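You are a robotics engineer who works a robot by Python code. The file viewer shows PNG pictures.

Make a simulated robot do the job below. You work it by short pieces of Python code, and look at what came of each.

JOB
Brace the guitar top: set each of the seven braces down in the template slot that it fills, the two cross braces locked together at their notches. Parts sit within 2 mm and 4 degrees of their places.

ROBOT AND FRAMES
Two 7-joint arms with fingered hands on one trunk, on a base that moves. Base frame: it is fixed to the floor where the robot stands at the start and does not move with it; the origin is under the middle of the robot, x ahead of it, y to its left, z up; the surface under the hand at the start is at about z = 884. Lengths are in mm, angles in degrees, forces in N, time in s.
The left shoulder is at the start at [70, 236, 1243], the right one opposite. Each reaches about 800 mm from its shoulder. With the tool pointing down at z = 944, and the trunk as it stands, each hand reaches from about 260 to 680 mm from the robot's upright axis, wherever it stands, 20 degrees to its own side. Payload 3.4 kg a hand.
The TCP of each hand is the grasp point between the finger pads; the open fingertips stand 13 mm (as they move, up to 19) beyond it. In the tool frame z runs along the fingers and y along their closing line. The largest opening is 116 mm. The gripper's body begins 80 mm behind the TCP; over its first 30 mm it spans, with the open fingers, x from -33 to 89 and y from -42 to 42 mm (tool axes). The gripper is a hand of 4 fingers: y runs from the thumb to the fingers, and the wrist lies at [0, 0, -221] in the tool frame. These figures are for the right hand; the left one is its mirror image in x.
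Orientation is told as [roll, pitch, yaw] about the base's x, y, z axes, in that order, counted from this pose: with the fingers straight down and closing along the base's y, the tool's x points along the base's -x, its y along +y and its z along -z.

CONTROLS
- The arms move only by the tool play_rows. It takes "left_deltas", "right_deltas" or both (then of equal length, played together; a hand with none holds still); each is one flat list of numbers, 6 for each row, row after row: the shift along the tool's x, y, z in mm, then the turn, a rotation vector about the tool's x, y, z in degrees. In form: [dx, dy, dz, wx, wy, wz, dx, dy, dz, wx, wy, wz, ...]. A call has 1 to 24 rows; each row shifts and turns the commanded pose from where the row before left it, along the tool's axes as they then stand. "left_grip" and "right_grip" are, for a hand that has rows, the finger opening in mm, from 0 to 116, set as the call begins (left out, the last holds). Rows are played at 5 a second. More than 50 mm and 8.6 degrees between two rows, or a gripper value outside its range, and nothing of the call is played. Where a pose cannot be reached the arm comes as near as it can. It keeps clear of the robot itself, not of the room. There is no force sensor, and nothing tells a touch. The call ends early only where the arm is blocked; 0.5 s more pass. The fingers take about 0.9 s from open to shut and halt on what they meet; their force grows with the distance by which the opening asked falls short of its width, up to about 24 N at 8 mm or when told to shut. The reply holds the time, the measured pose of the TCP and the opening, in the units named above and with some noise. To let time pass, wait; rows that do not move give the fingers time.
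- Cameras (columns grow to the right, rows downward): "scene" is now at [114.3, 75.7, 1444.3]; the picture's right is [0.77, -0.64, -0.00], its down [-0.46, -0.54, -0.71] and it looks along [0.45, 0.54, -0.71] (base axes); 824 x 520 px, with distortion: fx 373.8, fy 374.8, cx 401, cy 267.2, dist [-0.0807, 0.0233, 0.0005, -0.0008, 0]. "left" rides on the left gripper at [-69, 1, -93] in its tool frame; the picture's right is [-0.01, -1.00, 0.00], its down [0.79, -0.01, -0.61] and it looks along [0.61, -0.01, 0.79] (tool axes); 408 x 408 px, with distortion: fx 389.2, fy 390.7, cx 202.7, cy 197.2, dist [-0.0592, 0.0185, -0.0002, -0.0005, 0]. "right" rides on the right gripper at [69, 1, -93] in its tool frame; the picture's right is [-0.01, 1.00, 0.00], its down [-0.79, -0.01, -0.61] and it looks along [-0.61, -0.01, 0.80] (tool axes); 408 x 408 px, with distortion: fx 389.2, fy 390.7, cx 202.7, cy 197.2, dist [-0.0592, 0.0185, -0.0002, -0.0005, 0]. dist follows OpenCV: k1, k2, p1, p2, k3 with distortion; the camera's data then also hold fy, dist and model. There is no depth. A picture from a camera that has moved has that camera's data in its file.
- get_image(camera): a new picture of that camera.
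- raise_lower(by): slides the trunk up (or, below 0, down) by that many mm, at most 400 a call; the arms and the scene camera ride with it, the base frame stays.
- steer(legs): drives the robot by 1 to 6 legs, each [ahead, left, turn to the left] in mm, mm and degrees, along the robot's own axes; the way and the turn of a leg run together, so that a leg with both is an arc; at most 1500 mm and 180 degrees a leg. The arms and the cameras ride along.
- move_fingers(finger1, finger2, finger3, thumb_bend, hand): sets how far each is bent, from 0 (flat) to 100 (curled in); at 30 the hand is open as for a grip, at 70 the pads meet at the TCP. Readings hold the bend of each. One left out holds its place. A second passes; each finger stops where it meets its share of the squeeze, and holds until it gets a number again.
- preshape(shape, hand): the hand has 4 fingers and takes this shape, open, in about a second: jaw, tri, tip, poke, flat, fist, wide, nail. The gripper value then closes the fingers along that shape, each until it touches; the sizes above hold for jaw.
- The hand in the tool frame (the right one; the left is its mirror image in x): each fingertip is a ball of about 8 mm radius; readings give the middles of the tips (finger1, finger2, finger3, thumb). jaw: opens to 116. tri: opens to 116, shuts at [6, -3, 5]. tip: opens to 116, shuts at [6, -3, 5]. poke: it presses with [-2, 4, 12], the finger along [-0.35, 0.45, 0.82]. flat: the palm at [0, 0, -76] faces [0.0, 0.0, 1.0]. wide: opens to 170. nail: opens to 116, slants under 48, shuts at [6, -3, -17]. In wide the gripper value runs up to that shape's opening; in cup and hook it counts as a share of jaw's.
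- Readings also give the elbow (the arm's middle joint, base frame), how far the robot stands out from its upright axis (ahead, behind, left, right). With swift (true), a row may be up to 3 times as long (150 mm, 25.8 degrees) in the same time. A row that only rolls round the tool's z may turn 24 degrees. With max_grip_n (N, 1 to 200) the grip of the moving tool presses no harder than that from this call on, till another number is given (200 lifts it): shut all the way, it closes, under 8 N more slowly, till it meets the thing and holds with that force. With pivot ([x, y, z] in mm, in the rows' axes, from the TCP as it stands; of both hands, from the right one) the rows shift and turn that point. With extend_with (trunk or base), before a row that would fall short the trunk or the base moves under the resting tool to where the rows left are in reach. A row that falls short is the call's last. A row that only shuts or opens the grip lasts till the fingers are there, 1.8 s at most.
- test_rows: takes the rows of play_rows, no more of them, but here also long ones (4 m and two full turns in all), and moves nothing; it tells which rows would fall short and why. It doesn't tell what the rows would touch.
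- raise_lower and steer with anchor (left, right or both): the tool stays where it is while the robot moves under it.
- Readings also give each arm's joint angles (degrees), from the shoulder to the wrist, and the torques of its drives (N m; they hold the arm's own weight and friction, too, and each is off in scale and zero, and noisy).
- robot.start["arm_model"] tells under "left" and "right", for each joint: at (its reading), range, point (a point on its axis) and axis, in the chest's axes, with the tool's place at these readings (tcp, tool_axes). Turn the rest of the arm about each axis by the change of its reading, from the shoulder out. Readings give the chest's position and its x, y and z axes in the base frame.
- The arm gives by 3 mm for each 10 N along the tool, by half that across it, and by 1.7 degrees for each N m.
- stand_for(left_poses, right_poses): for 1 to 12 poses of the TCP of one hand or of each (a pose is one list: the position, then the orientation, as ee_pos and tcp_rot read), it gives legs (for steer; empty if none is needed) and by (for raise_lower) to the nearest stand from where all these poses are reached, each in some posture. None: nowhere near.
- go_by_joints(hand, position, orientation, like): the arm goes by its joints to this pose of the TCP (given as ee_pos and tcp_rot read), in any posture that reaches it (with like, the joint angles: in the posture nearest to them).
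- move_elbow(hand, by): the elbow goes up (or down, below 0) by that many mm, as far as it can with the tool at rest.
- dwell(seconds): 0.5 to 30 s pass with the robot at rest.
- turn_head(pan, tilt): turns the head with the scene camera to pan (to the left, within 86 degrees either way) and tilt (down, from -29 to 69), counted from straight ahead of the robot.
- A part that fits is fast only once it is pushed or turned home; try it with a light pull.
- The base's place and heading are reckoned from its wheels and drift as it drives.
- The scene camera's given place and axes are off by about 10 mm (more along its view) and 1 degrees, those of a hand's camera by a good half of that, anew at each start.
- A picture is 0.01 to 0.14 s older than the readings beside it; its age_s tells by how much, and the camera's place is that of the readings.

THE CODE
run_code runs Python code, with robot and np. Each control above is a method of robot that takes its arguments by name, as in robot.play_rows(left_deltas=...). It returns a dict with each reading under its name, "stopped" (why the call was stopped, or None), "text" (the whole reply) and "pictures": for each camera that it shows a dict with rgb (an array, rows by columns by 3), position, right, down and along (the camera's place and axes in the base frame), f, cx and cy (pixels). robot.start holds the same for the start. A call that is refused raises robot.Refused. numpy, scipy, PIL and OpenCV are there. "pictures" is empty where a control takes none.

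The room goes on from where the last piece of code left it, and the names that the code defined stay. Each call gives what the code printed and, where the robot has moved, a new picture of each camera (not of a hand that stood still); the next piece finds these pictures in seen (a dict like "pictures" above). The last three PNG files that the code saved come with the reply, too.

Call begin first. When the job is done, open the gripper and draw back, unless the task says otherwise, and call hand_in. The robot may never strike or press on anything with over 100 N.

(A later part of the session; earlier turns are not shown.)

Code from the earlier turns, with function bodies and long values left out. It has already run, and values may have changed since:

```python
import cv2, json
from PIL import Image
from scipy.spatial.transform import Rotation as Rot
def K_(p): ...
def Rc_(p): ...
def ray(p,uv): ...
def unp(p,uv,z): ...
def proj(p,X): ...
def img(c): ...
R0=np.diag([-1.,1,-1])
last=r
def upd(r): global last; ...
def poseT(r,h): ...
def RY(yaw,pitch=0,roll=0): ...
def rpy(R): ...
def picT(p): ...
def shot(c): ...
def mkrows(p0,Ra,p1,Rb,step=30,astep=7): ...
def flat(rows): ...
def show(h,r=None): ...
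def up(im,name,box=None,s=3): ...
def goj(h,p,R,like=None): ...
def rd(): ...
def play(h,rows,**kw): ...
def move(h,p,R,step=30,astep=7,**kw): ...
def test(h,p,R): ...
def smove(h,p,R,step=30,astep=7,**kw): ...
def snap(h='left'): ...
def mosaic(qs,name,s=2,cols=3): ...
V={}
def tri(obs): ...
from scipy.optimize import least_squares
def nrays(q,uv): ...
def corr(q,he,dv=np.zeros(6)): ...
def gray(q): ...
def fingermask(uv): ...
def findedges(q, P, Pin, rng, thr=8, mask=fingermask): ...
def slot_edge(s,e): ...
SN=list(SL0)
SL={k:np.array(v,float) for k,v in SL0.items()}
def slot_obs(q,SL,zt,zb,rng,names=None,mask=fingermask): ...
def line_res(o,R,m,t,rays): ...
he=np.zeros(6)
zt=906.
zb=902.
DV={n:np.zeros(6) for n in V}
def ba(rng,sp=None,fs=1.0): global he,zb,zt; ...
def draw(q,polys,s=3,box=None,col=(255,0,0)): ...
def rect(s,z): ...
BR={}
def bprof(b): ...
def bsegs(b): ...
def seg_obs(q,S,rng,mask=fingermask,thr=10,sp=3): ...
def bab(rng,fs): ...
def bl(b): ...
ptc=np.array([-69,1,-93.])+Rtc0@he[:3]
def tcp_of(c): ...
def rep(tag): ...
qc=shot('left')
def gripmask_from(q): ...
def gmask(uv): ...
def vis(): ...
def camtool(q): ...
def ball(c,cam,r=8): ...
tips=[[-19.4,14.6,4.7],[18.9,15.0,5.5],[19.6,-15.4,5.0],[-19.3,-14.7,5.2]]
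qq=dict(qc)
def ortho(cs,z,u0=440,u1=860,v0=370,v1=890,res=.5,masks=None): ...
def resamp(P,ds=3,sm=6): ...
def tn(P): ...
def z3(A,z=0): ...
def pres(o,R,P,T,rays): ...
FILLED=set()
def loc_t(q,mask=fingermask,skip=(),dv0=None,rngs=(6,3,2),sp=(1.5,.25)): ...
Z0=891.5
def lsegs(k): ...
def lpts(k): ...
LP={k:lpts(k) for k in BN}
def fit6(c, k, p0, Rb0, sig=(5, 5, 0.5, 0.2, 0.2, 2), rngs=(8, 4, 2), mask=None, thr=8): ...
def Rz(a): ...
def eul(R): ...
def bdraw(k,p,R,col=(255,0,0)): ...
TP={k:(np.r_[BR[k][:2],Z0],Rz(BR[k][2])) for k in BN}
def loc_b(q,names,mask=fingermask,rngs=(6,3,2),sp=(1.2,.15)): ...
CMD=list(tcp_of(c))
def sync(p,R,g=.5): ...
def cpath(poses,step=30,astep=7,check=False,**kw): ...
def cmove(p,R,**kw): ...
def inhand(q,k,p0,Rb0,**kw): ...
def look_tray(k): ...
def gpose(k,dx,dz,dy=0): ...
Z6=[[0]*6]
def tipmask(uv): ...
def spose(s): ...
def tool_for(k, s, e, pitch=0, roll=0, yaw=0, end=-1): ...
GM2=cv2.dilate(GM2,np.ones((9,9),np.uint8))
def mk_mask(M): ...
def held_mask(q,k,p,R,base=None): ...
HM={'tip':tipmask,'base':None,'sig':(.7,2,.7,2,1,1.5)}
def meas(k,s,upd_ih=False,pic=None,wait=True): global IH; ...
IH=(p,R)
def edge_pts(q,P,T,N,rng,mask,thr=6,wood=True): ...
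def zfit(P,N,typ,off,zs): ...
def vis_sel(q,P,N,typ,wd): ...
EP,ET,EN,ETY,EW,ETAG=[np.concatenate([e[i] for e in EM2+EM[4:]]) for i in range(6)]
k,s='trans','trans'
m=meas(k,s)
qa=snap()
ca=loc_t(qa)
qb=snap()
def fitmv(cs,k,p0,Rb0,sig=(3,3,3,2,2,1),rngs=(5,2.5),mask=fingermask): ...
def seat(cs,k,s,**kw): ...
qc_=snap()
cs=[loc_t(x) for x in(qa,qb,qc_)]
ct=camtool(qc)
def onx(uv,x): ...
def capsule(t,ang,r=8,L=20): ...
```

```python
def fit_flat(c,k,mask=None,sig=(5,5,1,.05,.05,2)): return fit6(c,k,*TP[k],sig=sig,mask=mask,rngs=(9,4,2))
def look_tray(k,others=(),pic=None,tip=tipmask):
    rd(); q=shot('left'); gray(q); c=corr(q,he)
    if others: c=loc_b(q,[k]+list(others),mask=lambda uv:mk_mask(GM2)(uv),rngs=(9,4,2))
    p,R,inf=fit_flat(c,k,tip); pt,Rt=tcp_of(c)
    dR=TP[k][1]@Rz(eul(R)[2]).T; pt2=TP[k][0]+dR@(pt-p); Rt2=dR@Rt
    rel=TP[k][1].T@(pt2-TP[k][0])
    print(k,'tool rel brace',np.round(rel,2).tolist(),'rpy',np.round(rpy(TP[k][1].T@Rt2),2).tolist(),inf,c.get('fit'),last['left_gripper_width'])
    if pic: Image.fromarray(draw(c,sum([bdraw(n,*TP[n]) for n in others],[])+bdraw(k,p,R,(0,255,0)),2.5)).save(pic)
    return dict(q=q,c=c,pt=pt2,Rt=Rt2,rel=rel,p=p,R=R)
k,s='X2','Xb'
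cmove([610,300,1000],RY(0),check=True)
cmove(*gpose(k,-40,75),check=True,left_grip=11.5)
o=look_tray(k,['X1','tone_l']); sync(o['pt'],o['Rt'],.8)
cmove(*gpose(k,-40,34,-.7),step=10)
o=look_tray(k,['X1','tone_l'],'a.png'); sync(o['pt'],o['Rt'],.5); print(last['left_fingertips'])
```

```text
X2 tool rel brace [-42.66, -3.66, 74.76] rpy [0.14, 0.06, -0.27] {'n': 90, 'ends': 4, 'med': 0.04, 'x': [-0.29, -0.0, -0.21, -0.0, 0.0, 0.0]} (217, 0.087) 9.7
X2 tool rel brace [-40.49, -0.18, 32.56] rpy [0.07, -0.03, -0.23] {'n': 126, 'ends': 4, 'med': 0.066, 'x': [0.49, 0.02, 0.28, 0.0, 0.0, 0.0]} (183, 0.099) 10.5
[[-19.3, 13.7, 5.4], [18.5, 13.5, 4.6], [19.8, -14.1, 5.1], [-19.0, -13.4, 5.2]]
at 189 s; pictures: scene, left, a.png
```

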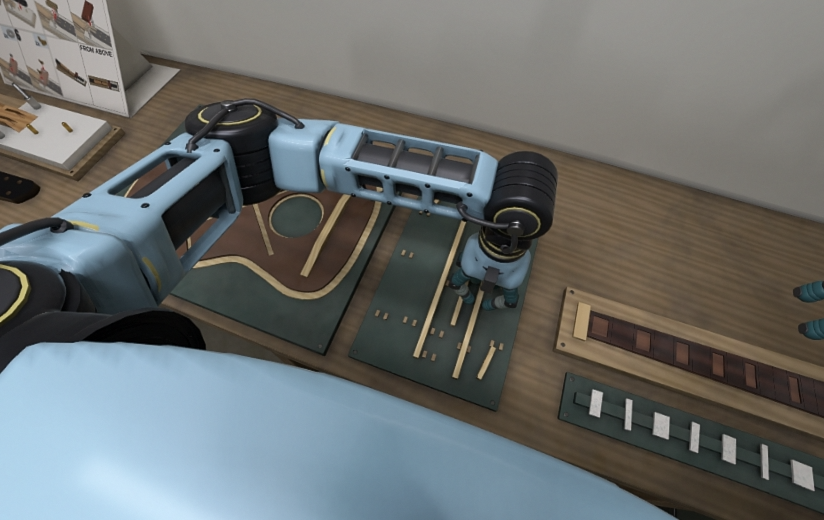

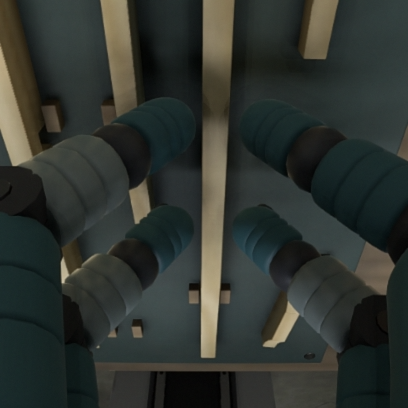

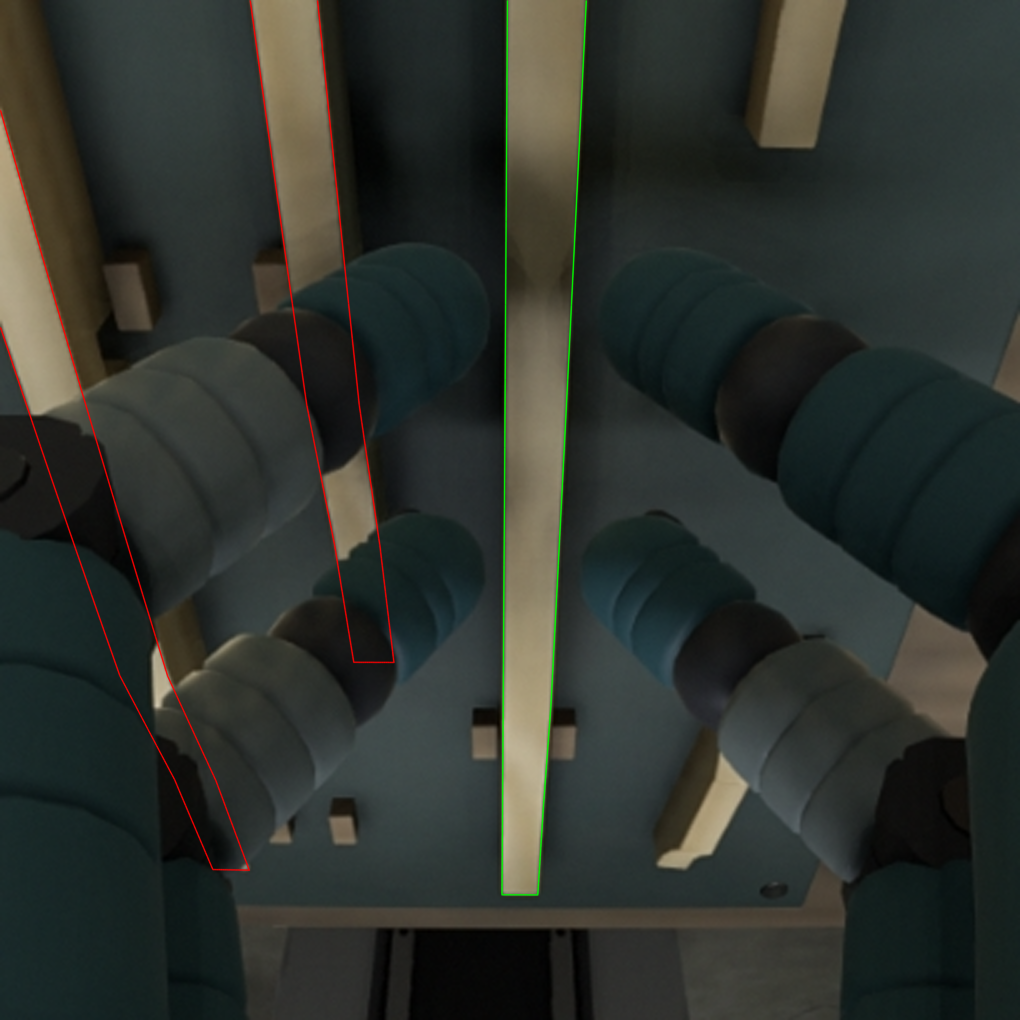

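```python
cmove(*gpose(k,-40,24,-.7),step=3)
o=look_tray(k,['X1','tone_l']); sync(o['pt'],o['Rt'],.4)
if abs(o['rel'][1]+.7)<1.2:
    cmove(*gpose(k,-40,17.8,-.7),step=2)
    o=look_tray(k,['X1','tone_l'],'a.png'); sync(o['pt'],o['Rt'],.3); print(last['left_fingertips'],last['left_joint torques'])
```

```text
X2 tool rel brace [-39.98, -0.06, 23.73] rpy [0.08, 0.09, 0.25] {'n': 132, 'ends': 4, 'med': 0.079, 'x': [0.34, 0.02, 0.18, 0.0, -0.0, 0.0]} (181, 0.114) 10.5
X2 tool rel brace [-38.52, -0.75, 18.47] rpy [0.11, 0.23, 0.23] {'n': 137, 'ends': 4, 'med': 0.077, 'x': [-0.07, -0.01, -0.02, -0.0, -0.0, -0.0]} (177, 0.093) 10.5
[[-19.3, 13.7, 5.4], [18.5, 13.5, 4.6], [19.8, -14.1, 5.1], [-19.0, -13.4, 5.2]] [11.98, -1.04, 5.62, 1.81, -0.02, -0.09, -0.06]
at 192 s; pictures: scene, left, a.png
```

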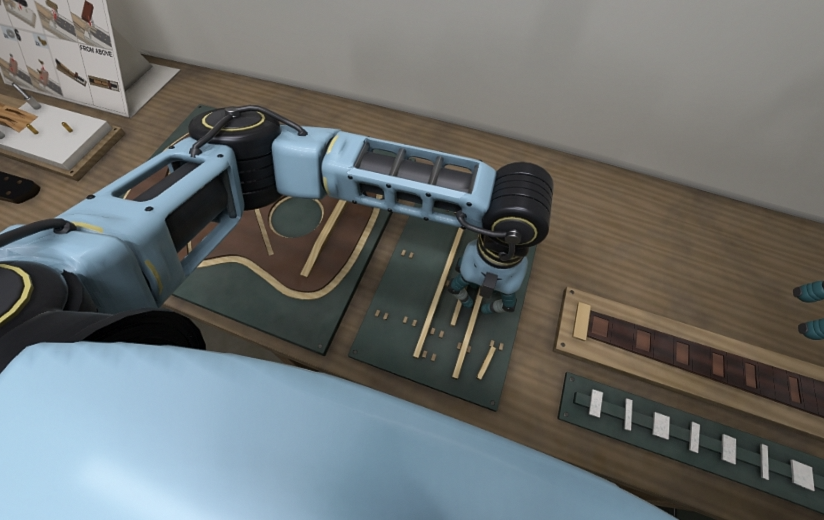

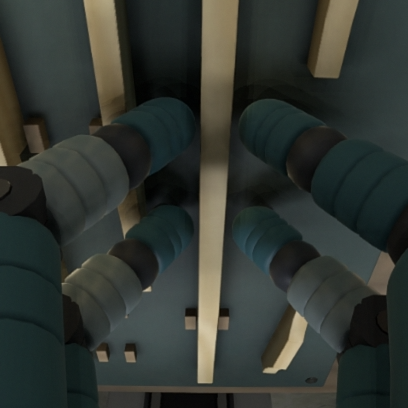

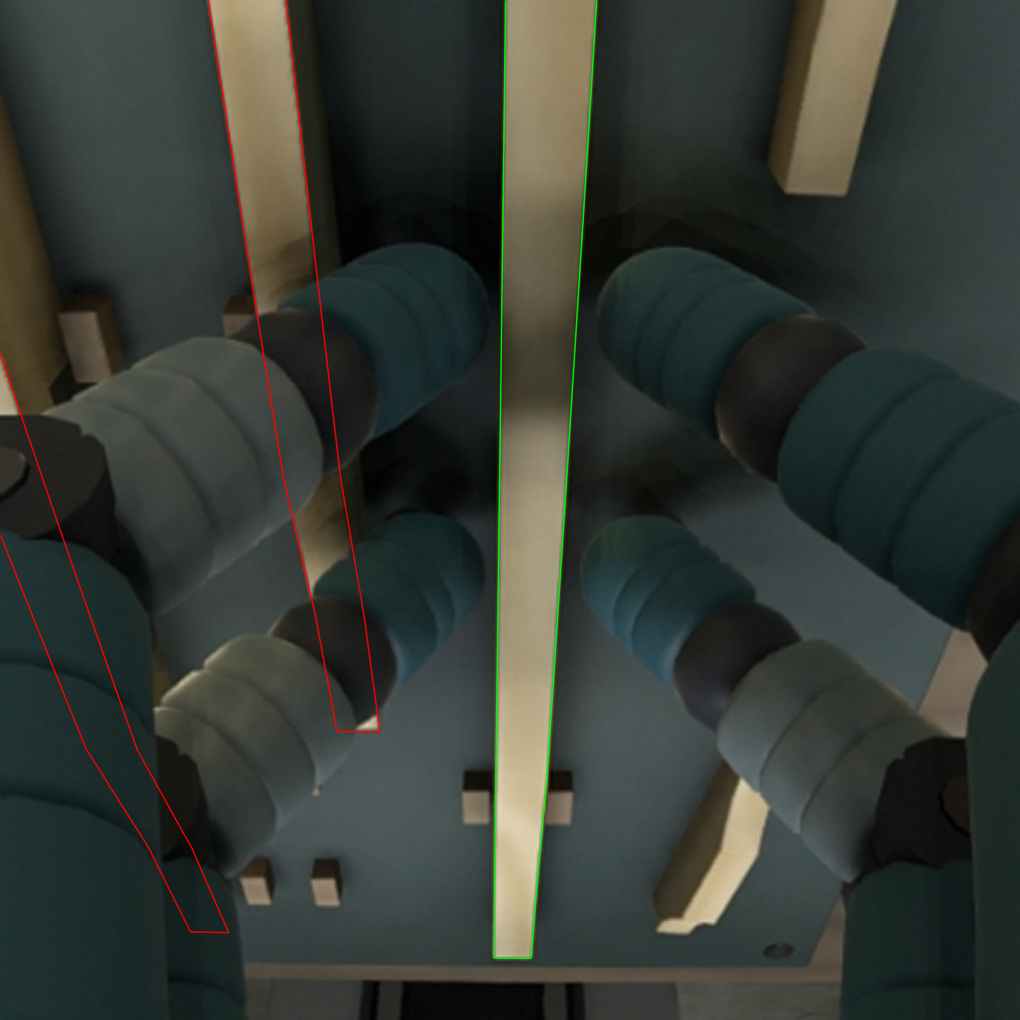

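```python
def grasp(k,others,o,N=20,dz=-.5):
    global IH
    ih0=(o['Rt'].T@(TP[k][0]-o['pt']),o['Rt'].T@TP[k][1])
    p,R,inf=inhand(o['q'],k,*ih0,sig=HM['sig'],mask=HM['tip']); print('before: flat',ih0[0],eul(R0.T@ih0[1]),'free fit',p,eul(R0.T@R))
    if dz: cmove(CMD[0]+[0,0,dz],CMD[1])
    play('left',Z6*6,left_grip=0,max_grip_n=5)
    play('left',Z6*4,left_grip=0,max_grip_n=N); print(last['left_gripper_width'],last['left_fingertips'])
    o=look_tray(k,others,tip=HM['tip'])
    IH=(o['Rt'].T@(TP[k][0]-o['pt']),o['Rt'].T@TP[k][1])
    p,R,inf=inhand(o['q'],k,*IH,sig=HM['sig'],mask=HM['tip']); print('closed: flat',IH[0],eul(R0.T@IH[1]),'free fit',p,eul(R0.T@R))
    return o
def lift(k,dz=30):
    cmove(CMD[0]+[0,0,8],CMD[1],step=2); cmove(CMD[0]+[0,0,dz-8],CMD[1],step=8)
    rd(); q=shot('left'); p,R,inf=inhand(q,k,*IH,sig=HM['sig'],mask=HM['tip']); print('lifted',p,eul(R0.T@R),inf,last['left_gripper_width'])
    return q,(p,R)
HM['sig']=(.3,2,.4,2,1,1.5)
o=grasp(k,['X1','tone_l'],o)
q,ih=lift(k,35)
```

```text
before: flat [-38.6   0.6  18.3] [-0.1 -0.2 -0.2] free fit [-38.6   0.5  18.3] [-0.3 -0.3 -0.2]
4.8 [[-19.4, 9.1, 4.5], [18.6, 9.7, 4.9], [19.2, -9.2, 4.1], [-19.3, -9.0, 4.8]]
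X2 tool rel brace [-39.93, -0.67, 15.55] rpy [1.72, -0.76, -0.07] {'n': 138, 'ends': 4, 'med': 0.089, 'x': [-1.47, 0.08, 1.8, 0.01, -0.87, 0.04]} (168, 0.089) 4.8
closed: flat [-39.7   0.2  16.1] [-1.7  0.8  0. ] free fit [-39.7   0.4  16. ] [-1.  -0.1  0.1]
lifted [-39.7   0.5  16.1] [-0.6  0.   0.2] {'n': 136, 'ends': 4, 'med': 0.076, 'x': [0.01, 0.29, -0.03, 1.1, -0.75, 0.12]} 4.6
at 199 s; pictures: scene, left
```

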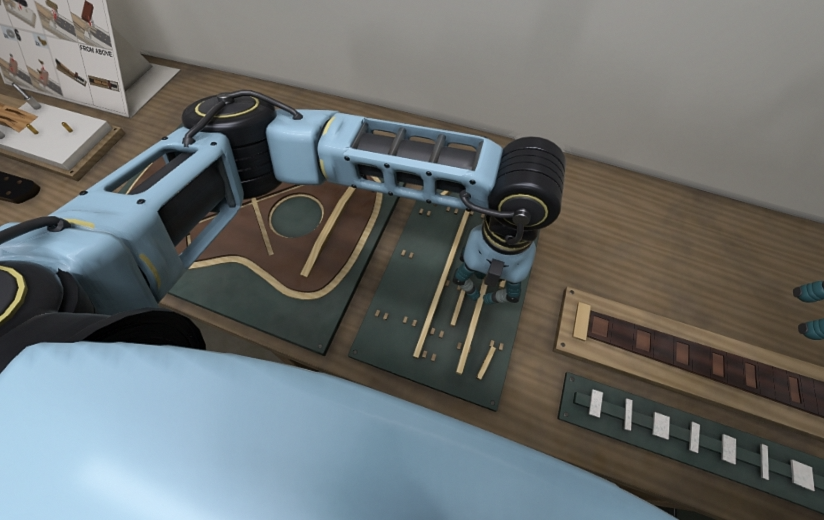

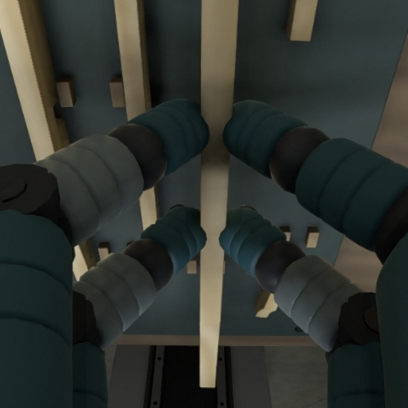

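```python
p,R,inf=inhand(q,k,np.array([-38.6,.5,17]),ih[1],sig=(1,2,2,2,1,1.5),mask=tipmask); print(p,eul(R0.T@R),inf)
IH=(p,R)
cmove(CMD[0]+[0,0,35],CMD[1],step=12)
cmove(*tool_for(k,s,[4,0,60]),step=20,astep=3,check=True)
cmove(*tool_for(k,s,[4,0,20]),step=10)
m=meas(k,s,True); sync(m['pt'],m['Rt'],.7)
cmove(*tool_for(k,s,[4,-1.2,9],pitch=-1.8,roll=-5),step=4,astep=2)
m=meas(k,s,True,'a.png'); sync(m['pt'],m['Rt'],.5); show('left')
```

```text
[-39.1   0.5  16.1] [-0.6 -0.1  0.2] {'n': 140, 'ends': 4, 'med': 0.085, 'x': [0.52, -0.0, 0.85, -0.02, -0.09, 0.0]}
near [2.93, 1.37, 19.45] far [2.92, -0.41, 17.44] rpy [0.42, 0.33, -0.29] | inhand [-39.0, 0.03, 16.56] [-0.19, 0.31, -0.21] n141/4 | tool-cmd [-0.97, 0.89, -1.18] [-0.03, -0.06, 0.09] (16, 0.11) w4.3
near [4.68, 1.07, 11.29] far [4.61, -1.58, 17.59] rpy [-4.64, -1.04, -0.44] | inhand [-38.93, -0.09, 17.16] [-0.19, 0.52, -0.27] n138/4 | tool-cmd [0.94, 1.26, 0.98] [0.36, 0.55, -0.35] (19, 0.106) w4.3
left p [586.  676.4 932.7] rpy [-4.4, -2.2, -44.9] w 4.3 J [61.8, 97.3, -79.4, 105.0, -86.1, 73.1, -128.3]
at 210 s; pictures: scene, left, a.png
```

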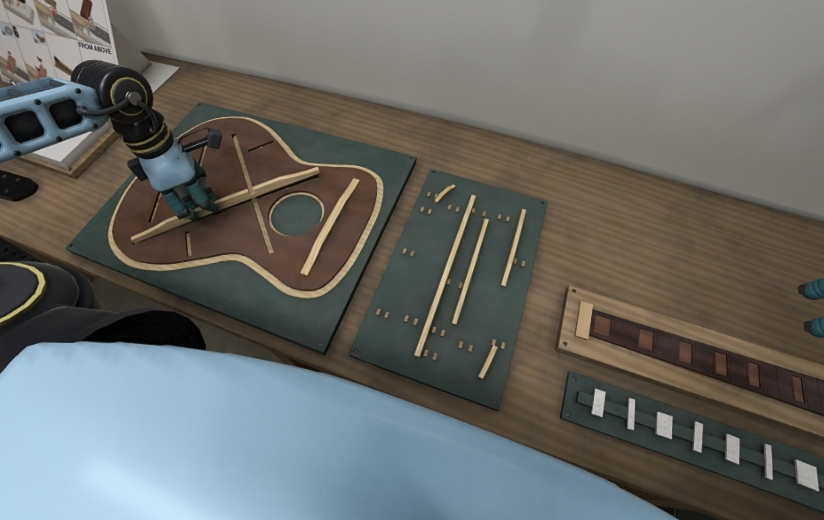

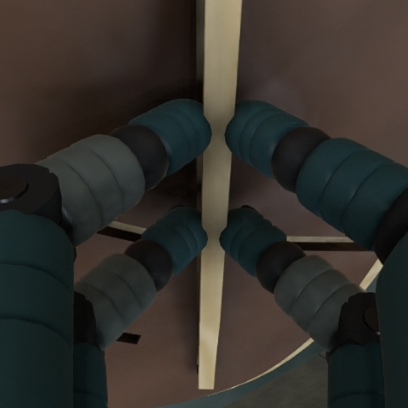

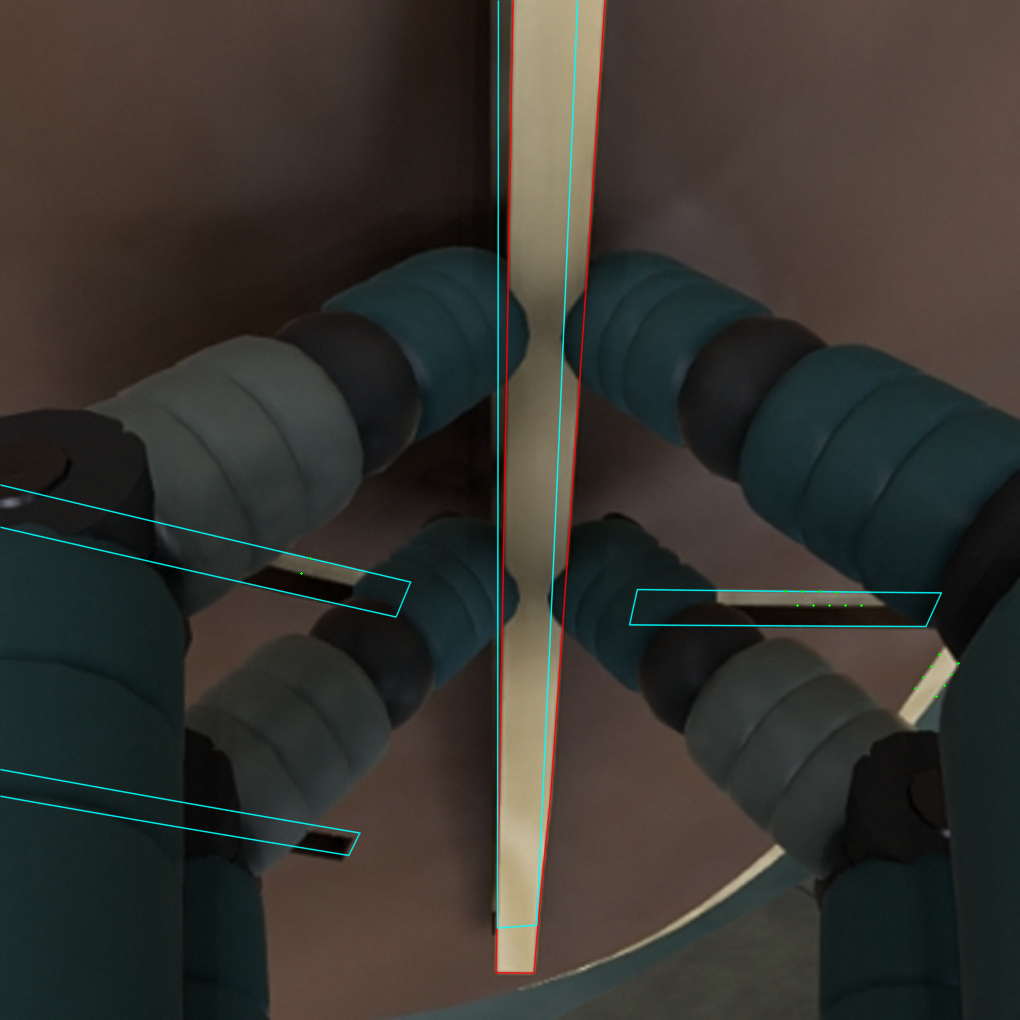

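```python
def tight_mask(q):
    g=cv2.GaussianBlur(q['rgb'],(0,0),1).astype(float); nb=((g[...,0]<1.13*g[...,2]+2.)&(GM2>0)).astype(np.uint8)
    nb=cv2.morphologyEx(nb,cv2.MORPH_OPEN,np.ones((5,5),np.uint8)); nb=cv2.morphologyEx(nb,cv2.MORPH_CLOSE,np.ones((5,5),np.uint8))
    core=cv2.erode(GM2,np.ones((27,27),np.uint8))
    return cv2.dilate(nb|core,np.ones((9,9),np.uint8))
def neg(q):
    o=dict(q); o['g']=-40*np.log(gray(q)+8); return o
def logim(q):
    o=dict(q); o['g']=40*np.log(gray(q)+8); return o
def loc_t(q,mask=fingermask,skip=(),dv0=None,rngs=(7,3.5,2),sp=(.8,.12)):
    dv=np.zeros(6) if dv0 is None else dv0.copy(); Rc=Rc_(q); use=~np.isin(ETAG,list(FILLED)+list(skip)); gray(q)
    T3,N3=z3(ET),z3(EN); H,W=q['rgb'].shape[:2]
    for rng in rngs:
        c=corr(q,he,dv); z,ok=vis_sel(c,EP,EN,ETY,EW); ii=np.where(ok&use)[0]; P=z3(EP,z)
        idx,uv=edge_pts(logim(c),P[ii],T3[ii],N3[ii],rng,mask,thr=3); idx=ii[idx]; Pp,Tt=P[idx],T3[idx]
        d=c['position'][:2]-EP; hz=c['position'][2]-zt; s_=(d*EN).sum(1)/hz; sc=390/np.sqrt((d*d).sum(1)+hz*hz)/np.sqrt(1+s_*s_)
        dark=(ETY==1)&use&(((s_>0)&(np.minimum(s_*(zt-zb),EW)*sc>2.5))|((s_<0)&(ETAG!='o')&(-s_*(zt-zb)>EW+.3)&(EW*sc>2.5)))
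        jj=np.where(dark)[0]; P2=z3(EP,zt)
        if len(jj):
            i2,uv2=edge_pts(neg(c),P2[jj],T3[jj],N3[jj],min(rng,4),mask,thr=4,wood=False); i2=jj[i2]
            uv=np.r_[uv,uv2]; Pp=np.r_[Pp,P2[i2]]; Tt=np.r_[Tt,T3[i2]]
        if len(uv)==0: break
        rays=nrays(q,uv)
        def f(x):
            o=q['position']+Rc@(he[:3]+x[:3]); R=Rc@Rot.from_rotvec(np.radians(he[3:]+x[3:])).as_matrix()
            return np.r_[pres(o,R,Pp,Tt,rays),x/np.array([sp[0]]*3+[sp[1]]*3)*.4]
        r=least_squares(f,dv,loss=rho_n(len(uv)),f_scale=.4 if rng<4 else 1.); dv=r.x
    c=corr(q,he,dv); c['dv']=dv; c['fit']=(len(uv),round(float(np.median(np.abs(r.fun))),3)) if len(uv) else (0,0); c['uv']=uv
    return c
def rho_n(n):
    def rho(z):
        o=np.array([np.log1p(z),1/(1+z),-1/(1+z)**2]); o[0,n:]=z[n:]; o[1,n:]=1; o[2,n:]=0; return o
    return rho
def meas(k,s,upd_ih=False,pic=None,wait=True,q=None):
    global IH
    if q is None:
        if wait: rd()
        q=shot('left')
    gray(q)
    p,R,inf=inhand(q,k,*IH,sig=HM['sig'],mask=HM['tip'],rngs=(7,3,2))
    c=loc_t(q,mask=mk_mask(held_mask(q,k,p,R,HM['base']))); pt,Rt=tcp_of(c)
    ps,Rs=spose(s); pb=Rs.T@(pt+Rt@p-ps); Rb=Rs.T@Rt@R; L=BR[k][3]
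    near=pb+Rb@[-L/2,0,0]+[L/2,0,0]; far=pb+Rb@[L/2,0,0]-[L/2,0,0]
    f2=lambda a:np.round(a,2).tolist()
    print(f'near {f2(near)} far {f2(far)} rpy {f2(eul(Rb))} | inhand {f2(p)} {f2(eul(R0.T@R))} n{inf["n"]}/{inf.get("ends")} | tool-cmd {f2(Rs.T@(pt-CMD[0]))} {f2(eul(Rs.T@Rt@CMD[1].T@Rs))} {c["fit"]} dv{np.round(c["dv"],1).tolist()} w{last["left_gripper_width"]} tq{last["left_joint torques"]}')
    if upd_ih: IH=(p,R)
    if pic:
        cc=dict(c); cc['rgb']=np.clip(255*(c['rgb']/255.)**.65,0,255).astype(np.uint8)
        im=draw(cc,bdraw(k,pt+Rt@p,Rt@R)+[(rect(SL[n],zt),(0,255,255)) for n in SN],2.5)
        for u in c['uv']: cv2.circle(im,(int((u[0]+.5)*2.5),int((u[1]+.5)*2.5)),1,(0,255,0),-1)
        Image.fromarray(im).save(pic)
    return dict(q=q,c=c,pt=pt,Rt=Rt,near=near,far=far,Rb=Rb,ih=(p,R))
def held_mask(q,k,p,R,base=None):
    M=(GM2 if base is None else base).copy(); ct=camtool(q); b=BR[k]; Mb=np.zeros_like(M)
    xs=np.linspace(-b[3]/2,b[3]/2,41); top=np.interp(np.abs(xs),[b[3]/2-b[7],b[3]/2-b[7]/2,b[3]/2],[b[5],b[8],b[6]])-Z0
    for i in range(40):
        X=np.array([[xs[j],y,z] for j in(i,i+1) for y in(-b[4]/2,b[4]/2) for z in(0,top[j])])@R.T+p
        cc=(X-ct['position'])@Rc_(ct)
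        if (cc[:,2]>30).all() and (np.hypot(cc[:,0],cc[:,1])<1.0*cc[:,2]).all(): cv2.fillConvexPoly(Mb,cv2.convexHull(proj(ct,X).round().astype(np.int32)),1)
    return M|cv2.dilate(Mb,np.ones((5,5),np.uint8))
for n in('c0','c4','c8'):
    FILLED.discard('trans'); c=loc_t(V[n]); FILLED.add('trans'); print(n,c['fit'],np.round(c['dv']-DV[n],2).tolist())
HM['base']=tight_mask(m['q'])
m=meas(k,s,False,'a.png',q=m['q'])
up(np.clip(255*(m['q']['rgb']/255.)**.5,0,255).astype(np.uint8)//(1+HM['base'][...,None]),'b.png',None,2)
```

```text
c0 (354, 0.138) [0.19, -0.18, -0.37, -0.02, -0.05, -0.01]
c4 (660, 0.147) [-0.06, 0.14, -0.05, 0.05, 0.02, -0.0]
c8 (415, 0.138) [0.23, 0.13, 0.07, 0.03, -0.06, -0.03]
near [3.44, -0.27, 9.2] far [3.29, -2.2, 19.23] rpy [-4.57, -1.66, -0.32] | inhand [-38.88, -0.1, 17.24] [-0.2, 0.54, -0.28] n138/4 | tool-cmd [-0.94, -0.44, -0.09] [0.26, -0.36, -0.05] (47, 0.092) dv[-0.3, 0.7, 1.2, 0.0, -0.0, 0.0] w4.3 tq[5.88, 5.38, 5.69, -0.06, 0.1, -0.1, -0.05]
at 210 s; pictures: a.png, b.png
```

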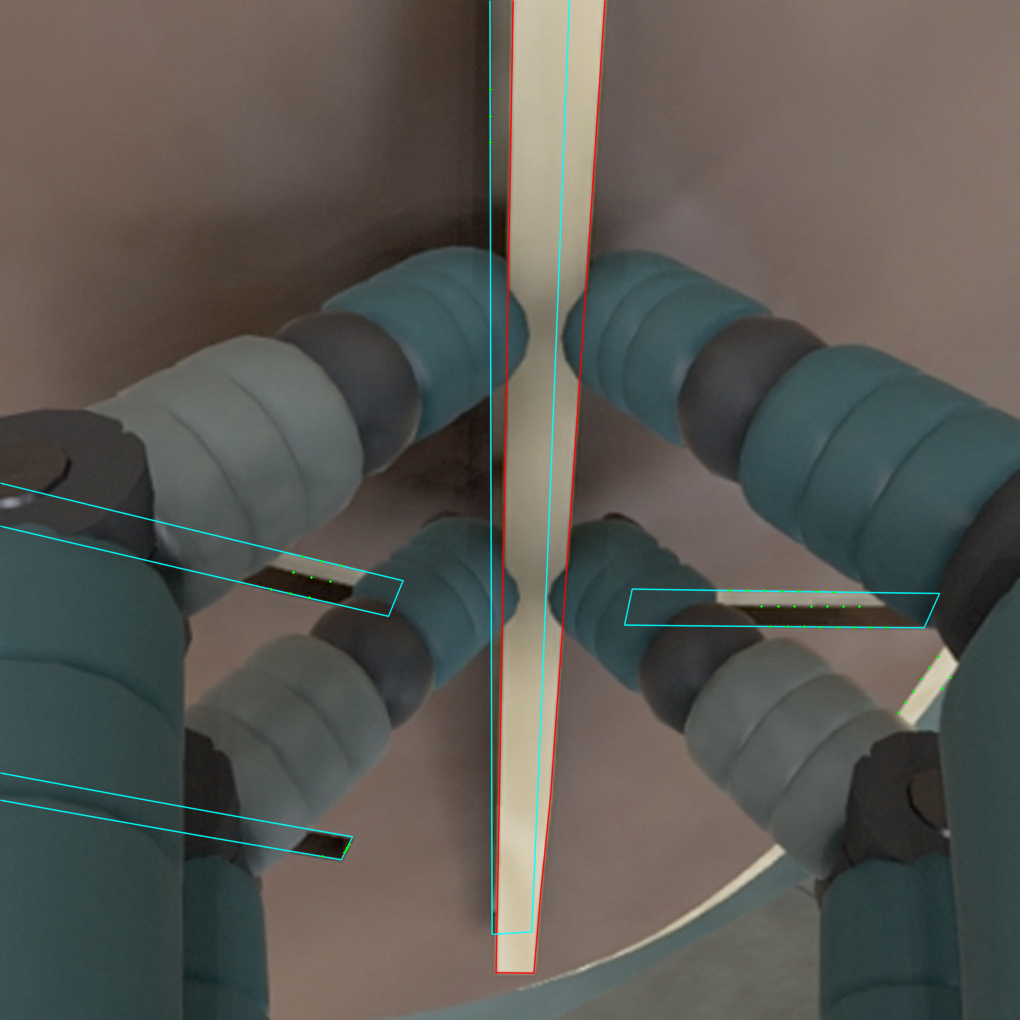

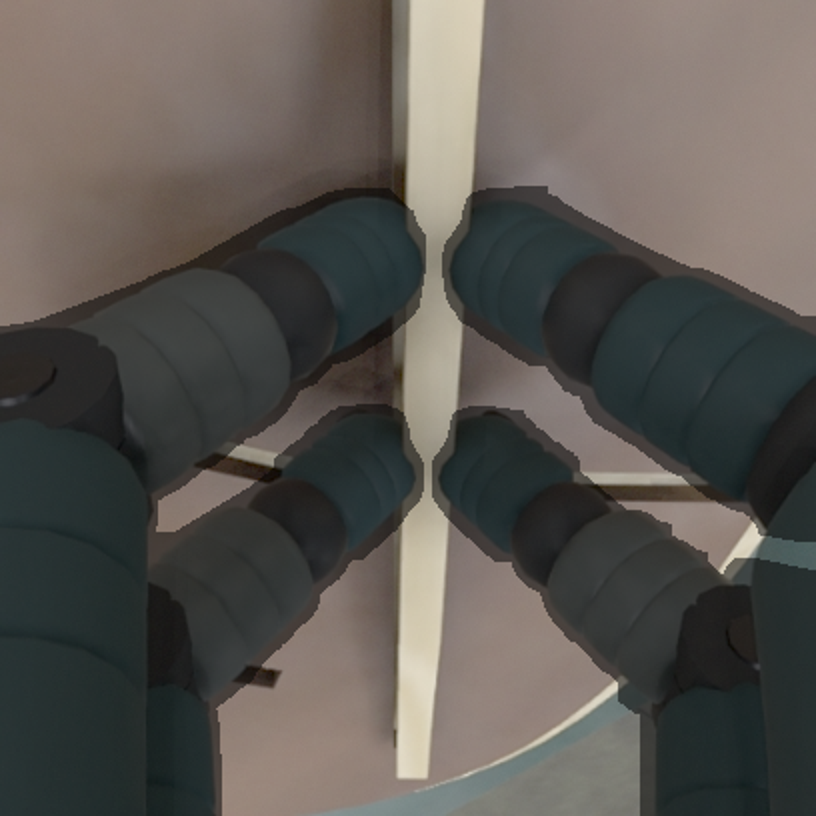

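```python
HM['base'][255:300,380:]=1
sync(m['pt'],m['Rt'],.6); IH=m['ih']
cmove(*tool_for(k,s,[4.5,-1.3,4],pitch=-1.8,roll=-5),step=2)
m=meas(k,s)
cmove(*tool_for(k,s,[4.5,.9,2],pitch=-1.8,roll=-5),step=.6)
m=meas(k,s,pic='a.png')
if m['near'][2]<3.6:
    cmove(*tool_for(k,s,[-2,.3,1.8],pitch=-1.8,roll=-3),step=1,astep=.6)
    m=meas(k,s,pic='a.png')
```

```text
near [4.68, 0.37, 3.53] far [4.54, -3.31, 12.44] rpy [-4.04, -1.48, -0.61] | inhand [-38.81, -0.21, 17.2] [0.94, 0.84, -0.82] n140/4 | tool-cmd [0.29, 0.02, -1.44] [-0.2, 0.07, -0.05] (39, 0.096) dv[-0.8, 1.7, 0.2, -0.1, -0.0, 0.1] w4.8 tq[5.25, 5.33, 4.87, 0.51, 0.53, 0.21, 0.06]
near [4.18, -0.29, 0.97] far [4.0, 1.63, 12.06] rpy [-4.95, -1.84, 0.32] | inhand [-38.76, -0.06, 16.94] [0.19, 0.53, -0.24] n142/4 | tool-cmd [-0.2, -0.39, -1.23] [-0.34, -0.04, 0.27] (36, 0.069) dv[0.4, -0.9, -0.5, -0.0, 0.0, -0.1] w4.7 tq[5.45, 4.8, 5.79, -0.54, 0.03, -0.16, -0.05]
near [-1.12, -0.47, 0.56] far [-1.3, 0.25, 11.7] rpy [-3.04, -1.85, 0.12] | inhand [-38.8, -0.09, 17.01] [0.09, 0.73, -0.23] n142/4 | tool-cmd [0.9, -0.39, -1.49] [-0.32, -0.24, 0.08] (36, 0.079) dv[-0.5, -0.5, -0.2, 0.0, -0.0, -0.0] w4.7 tq[5.11, 6.24, 5.07, -0.66, -0.13, 0.18, -0.06]
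at 216 s; pictures: scene, left, a.png
```

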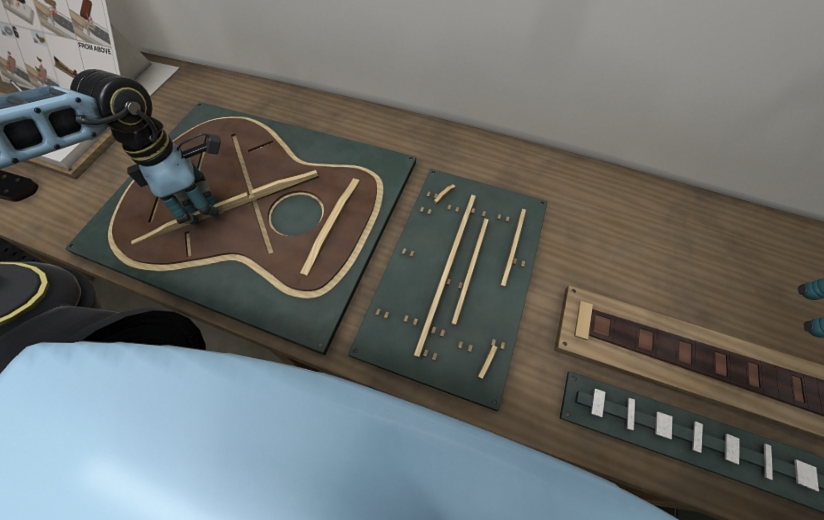

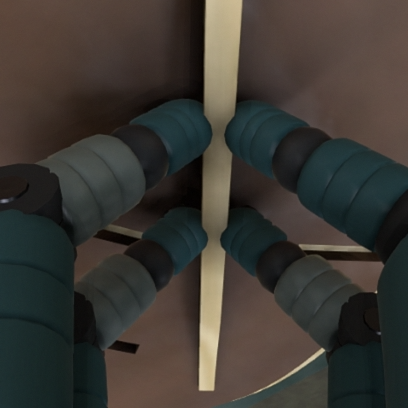

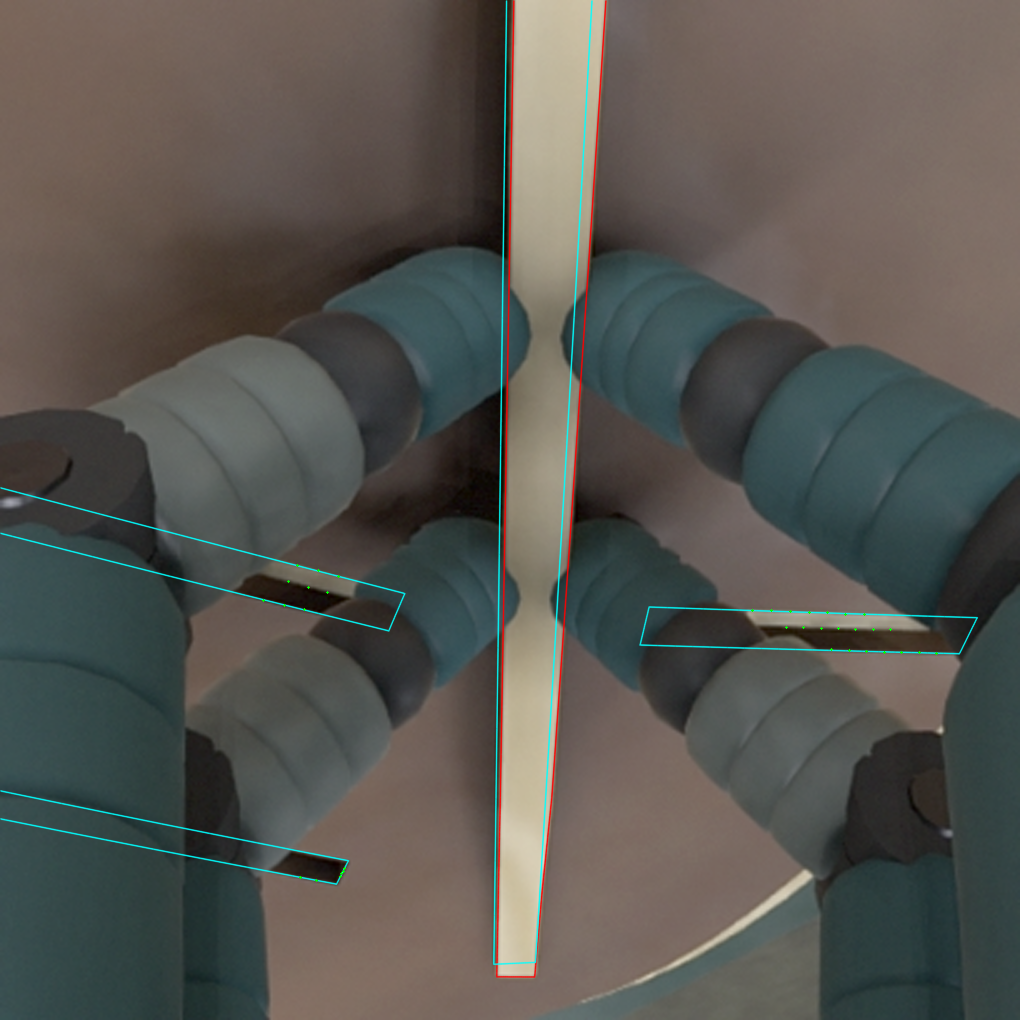

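```python
def level(k,s,x,z,p0,p1,r0,r1,amp,n=12,y=0.1,z1=None):
    z1=z if z1 is None else z1
    ps=[]
    for i in range(1,n+1):
        t=i/n; ps.append(tool_for(k,s,[x,y,z+(z1-z)*t],pitch=p0+(p1-p0)*t,roll=r0+(r1-r0)*t,yaw=amp*np.sin(2*np.pi*i/6)/.866))
    cpath(ps)
level(k,s,-2,2,-1.8,-.8,-3,-2,.25)
m=meas(k,s)
level(k,s,-2,2,-.8,0,-2,0,.3,z1=2.6)
m=meas(k,s,pic='a.png')
```

```text
near [-0.91, -0.48, 0.83] far [-0.99, -0.51, 8.21] rpy [-2.34, -1.22, -0.0] | inhand [-38.81, -0.26, 16.67] [-0.1, 0.34, -0.38] n142/4 | tool-cmd [1.1, -0.39, -0.62] [-0.45, -0.22, 0.09] (35, 0.121) dv[-0.9, 1.0, 0.4, 0.0, -0.0, -0.0] w5.1 tq[4.88, 6.29, 4.73, -0.88, -0.2, 0.39, -0.02]
near [-1.1, -0.08, 0.76] far [-1.14, -0.45, 6.06] rpy [0.64, -0.88, -0.06] | inhand [-38.84, 0.07, 16.56] [0.58, 0.1, -0.15] n140/4 | tool-cmd [0.81, -0.37, -0.17] [-0.14, -0.44, -0.19] (36, 0.065) dv[-0.9, 0.8, 0.5, 0.0, -0.0, -0.0] w4.3 tq[3.7, 6.89, 3.61, -0.9, -0.27, 0.48, -0.12]
at 222 s; pictures: scene, left, a.png
```

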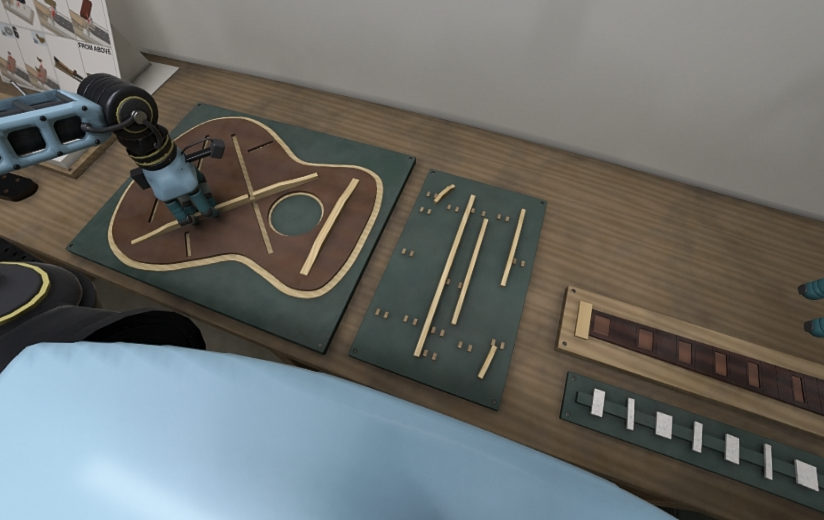

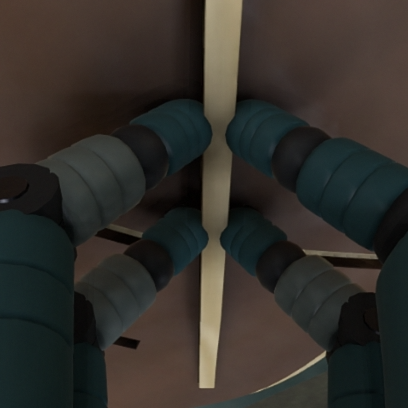

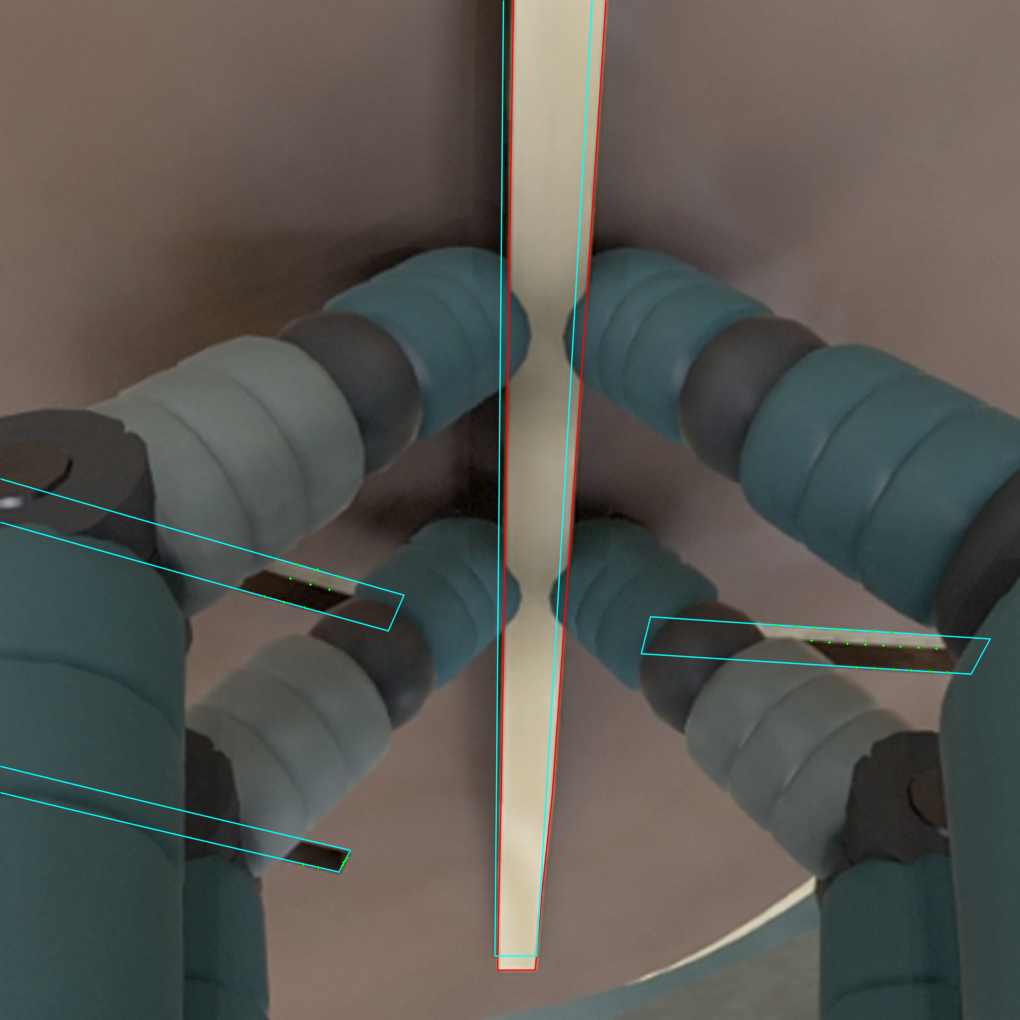

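```python
level(k,s,-1.5,2.6,0,.4,0,0,.35,z1=2.2)
m=meas(k,s)
cmove(*tool_for(k,s,[-1.2,0,2.2],pitch=0.1))
play('left',Z6*5,left_grip=24)
HM_=dict(HM); HM['sig']=(1.5,3,3,2,1.5,1.5); HM['base']=None
m=meas(k,s,pic='a.png'); HM.update(HM_)
```

```text
near [-1.07, -0.07, 2.14] far [-1.08, -0.31, 3.53] rpy [0.17, -0.23, -0.04] | inhand [-38.77, -0.14, 16.39] [0.15, 0.05, -0.35] n142/4 | tool-cmd [0.51, -0.22, 0.89] [-0.19, -0.15, 0.03] (35, 0.085) dv[-0.1, -1.0, 0.5, 0.1, 0.0, -0.0] w4.9 tq[3.66, 4.23, 3.71, -0.1, 0.11, -0.03, 0.0]
near [-2.06, 0.43, 0.07] far [-2.06, 0.11, 0.66] rpy [0.67, -0.1, -0.05] | inhand [-37.72, -0.45, 19.11] [0.55, 0.3, -0.36] n139/4 | tool-cmd [0.3, 0.63, 0.38] [-0.09, 0.04, 0.03] (24, 0.151) dv[-1.0, 0.4, 0.8, 0.0, -0.0, 0.1] w24.7 tq[4.37, 4.81, 4.33, -0.14, 0.16, -0.14, -0.07]
at 229 s; pictures: scene, left, a.png
```

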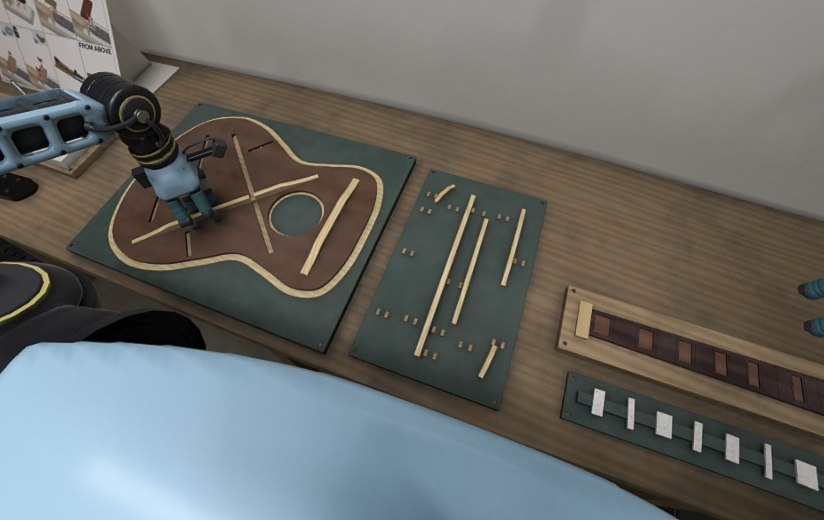

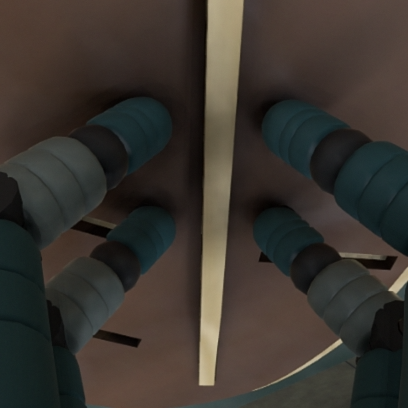

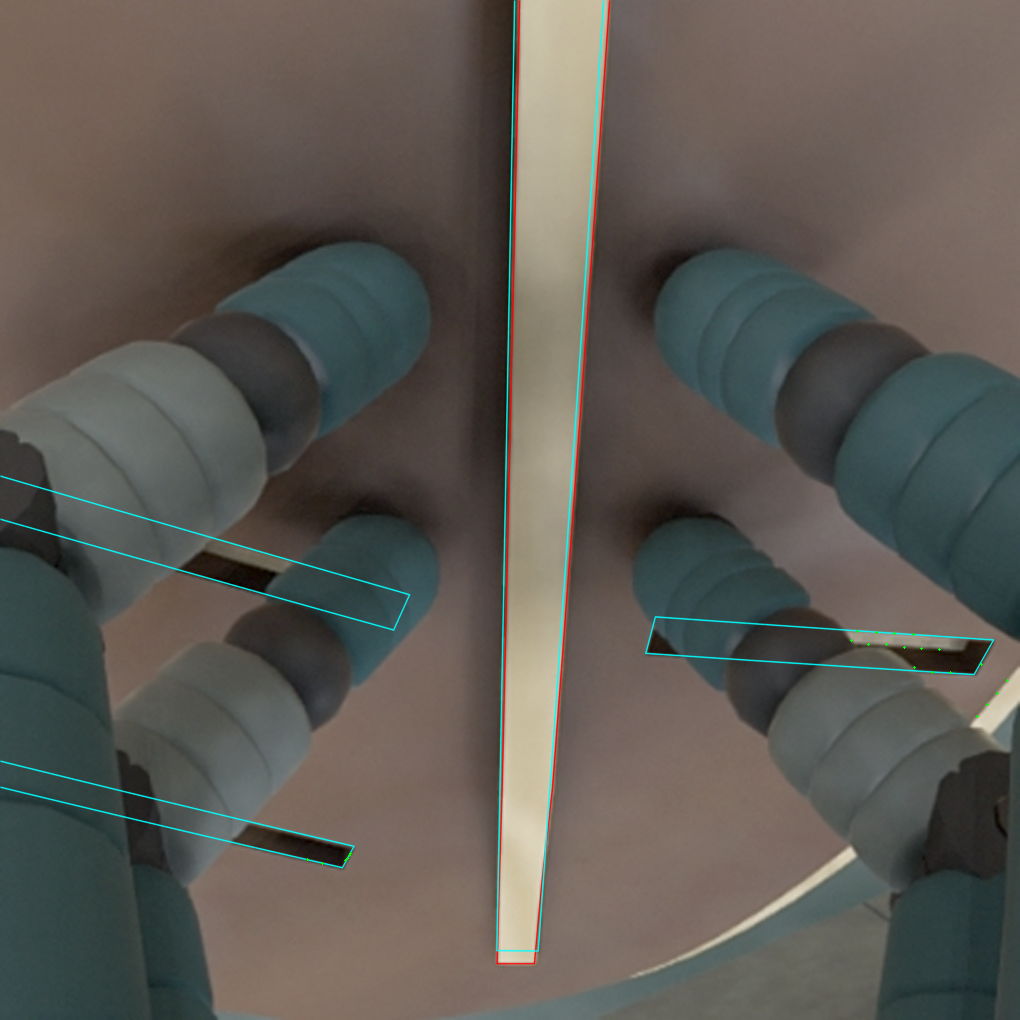

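```python
FILLED.add('Xb')
cmove(CMD[0]+[0,0,50],CMD[1],step=8)
cmove([735,530,1000],RY(-44.9,-20),left_grip=116,check=True); qa=snap()
cmove([670,640,975],RY(45.1,-15),check=True); qb=snap()
cmove([560,740,1000],RY(35,0),check=True); qc_=snap()
def placed_mask(q,base=fingermask):
    c=corr(q,he); Mb=np.zeros((408,408),np.uint8)
    for k_,s_ in PL.items():
        p,R=spose(s_); b=BR[k_]; xs=np.linspace(-b[3]/2,b[3]/2,21); top=np.interp(np.abs(xs),[b[3]/2-b[7],b[3]/2-b[7]/2,b[3]/2],[b[5],b[8],b[6]])-Z0
        for i in range(20):
            X=np.array([[xs[j],y,z] for j in(i,i+1) for y in(-b[4]/2,b[4]/2) for z in(5,top[j])])@R.T+p
            cc=(X-c['position'])@Rc_(c)
            if (cc[:,2]>30).all() and (np.hypot(cc[:,0],cc[:,1])<1.1*cc[:,2]).all(): cv2.fillConvexPoly(Mb,cv2.convexHull(proj(c,X).round().astype(np.int32)),1)
    Mb=cv2.dilate(Mb,np.ones((11,11),np.uint8)); f=mk_mask(Mb)
    return lambda uv:f(uv)|base(uv)
PL={'trans':'trans','X2':'Xb'}
cs=[loc_t(x,placed_mask(x)) for x in(qa,qb,qc_)]
p,R=seat(cs,'X2','Xb')
mosaic([draw(c,[(rect(SL[n],zt),(0,255,255)) for n in['Xa']],2) for c in cs],'a.png',1,3)
x0,y0=proj(cs[1],[646,618,910])[0].astype(int); up(qb['rgb'],'b.png',(x0-50,y0-50,x0+50,y0+50),8)
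```

```text
X2 in Xb near [-0.63, 0.39, 0.27] far [-0.64, -0.25, 0.75] rpy [0.28, -0.08, -0.11] (460, 0.128) [(366, 0.143), (256, 0.069), (279, 0.099)]
at 240 s; pictures: scene, left, b.png
```

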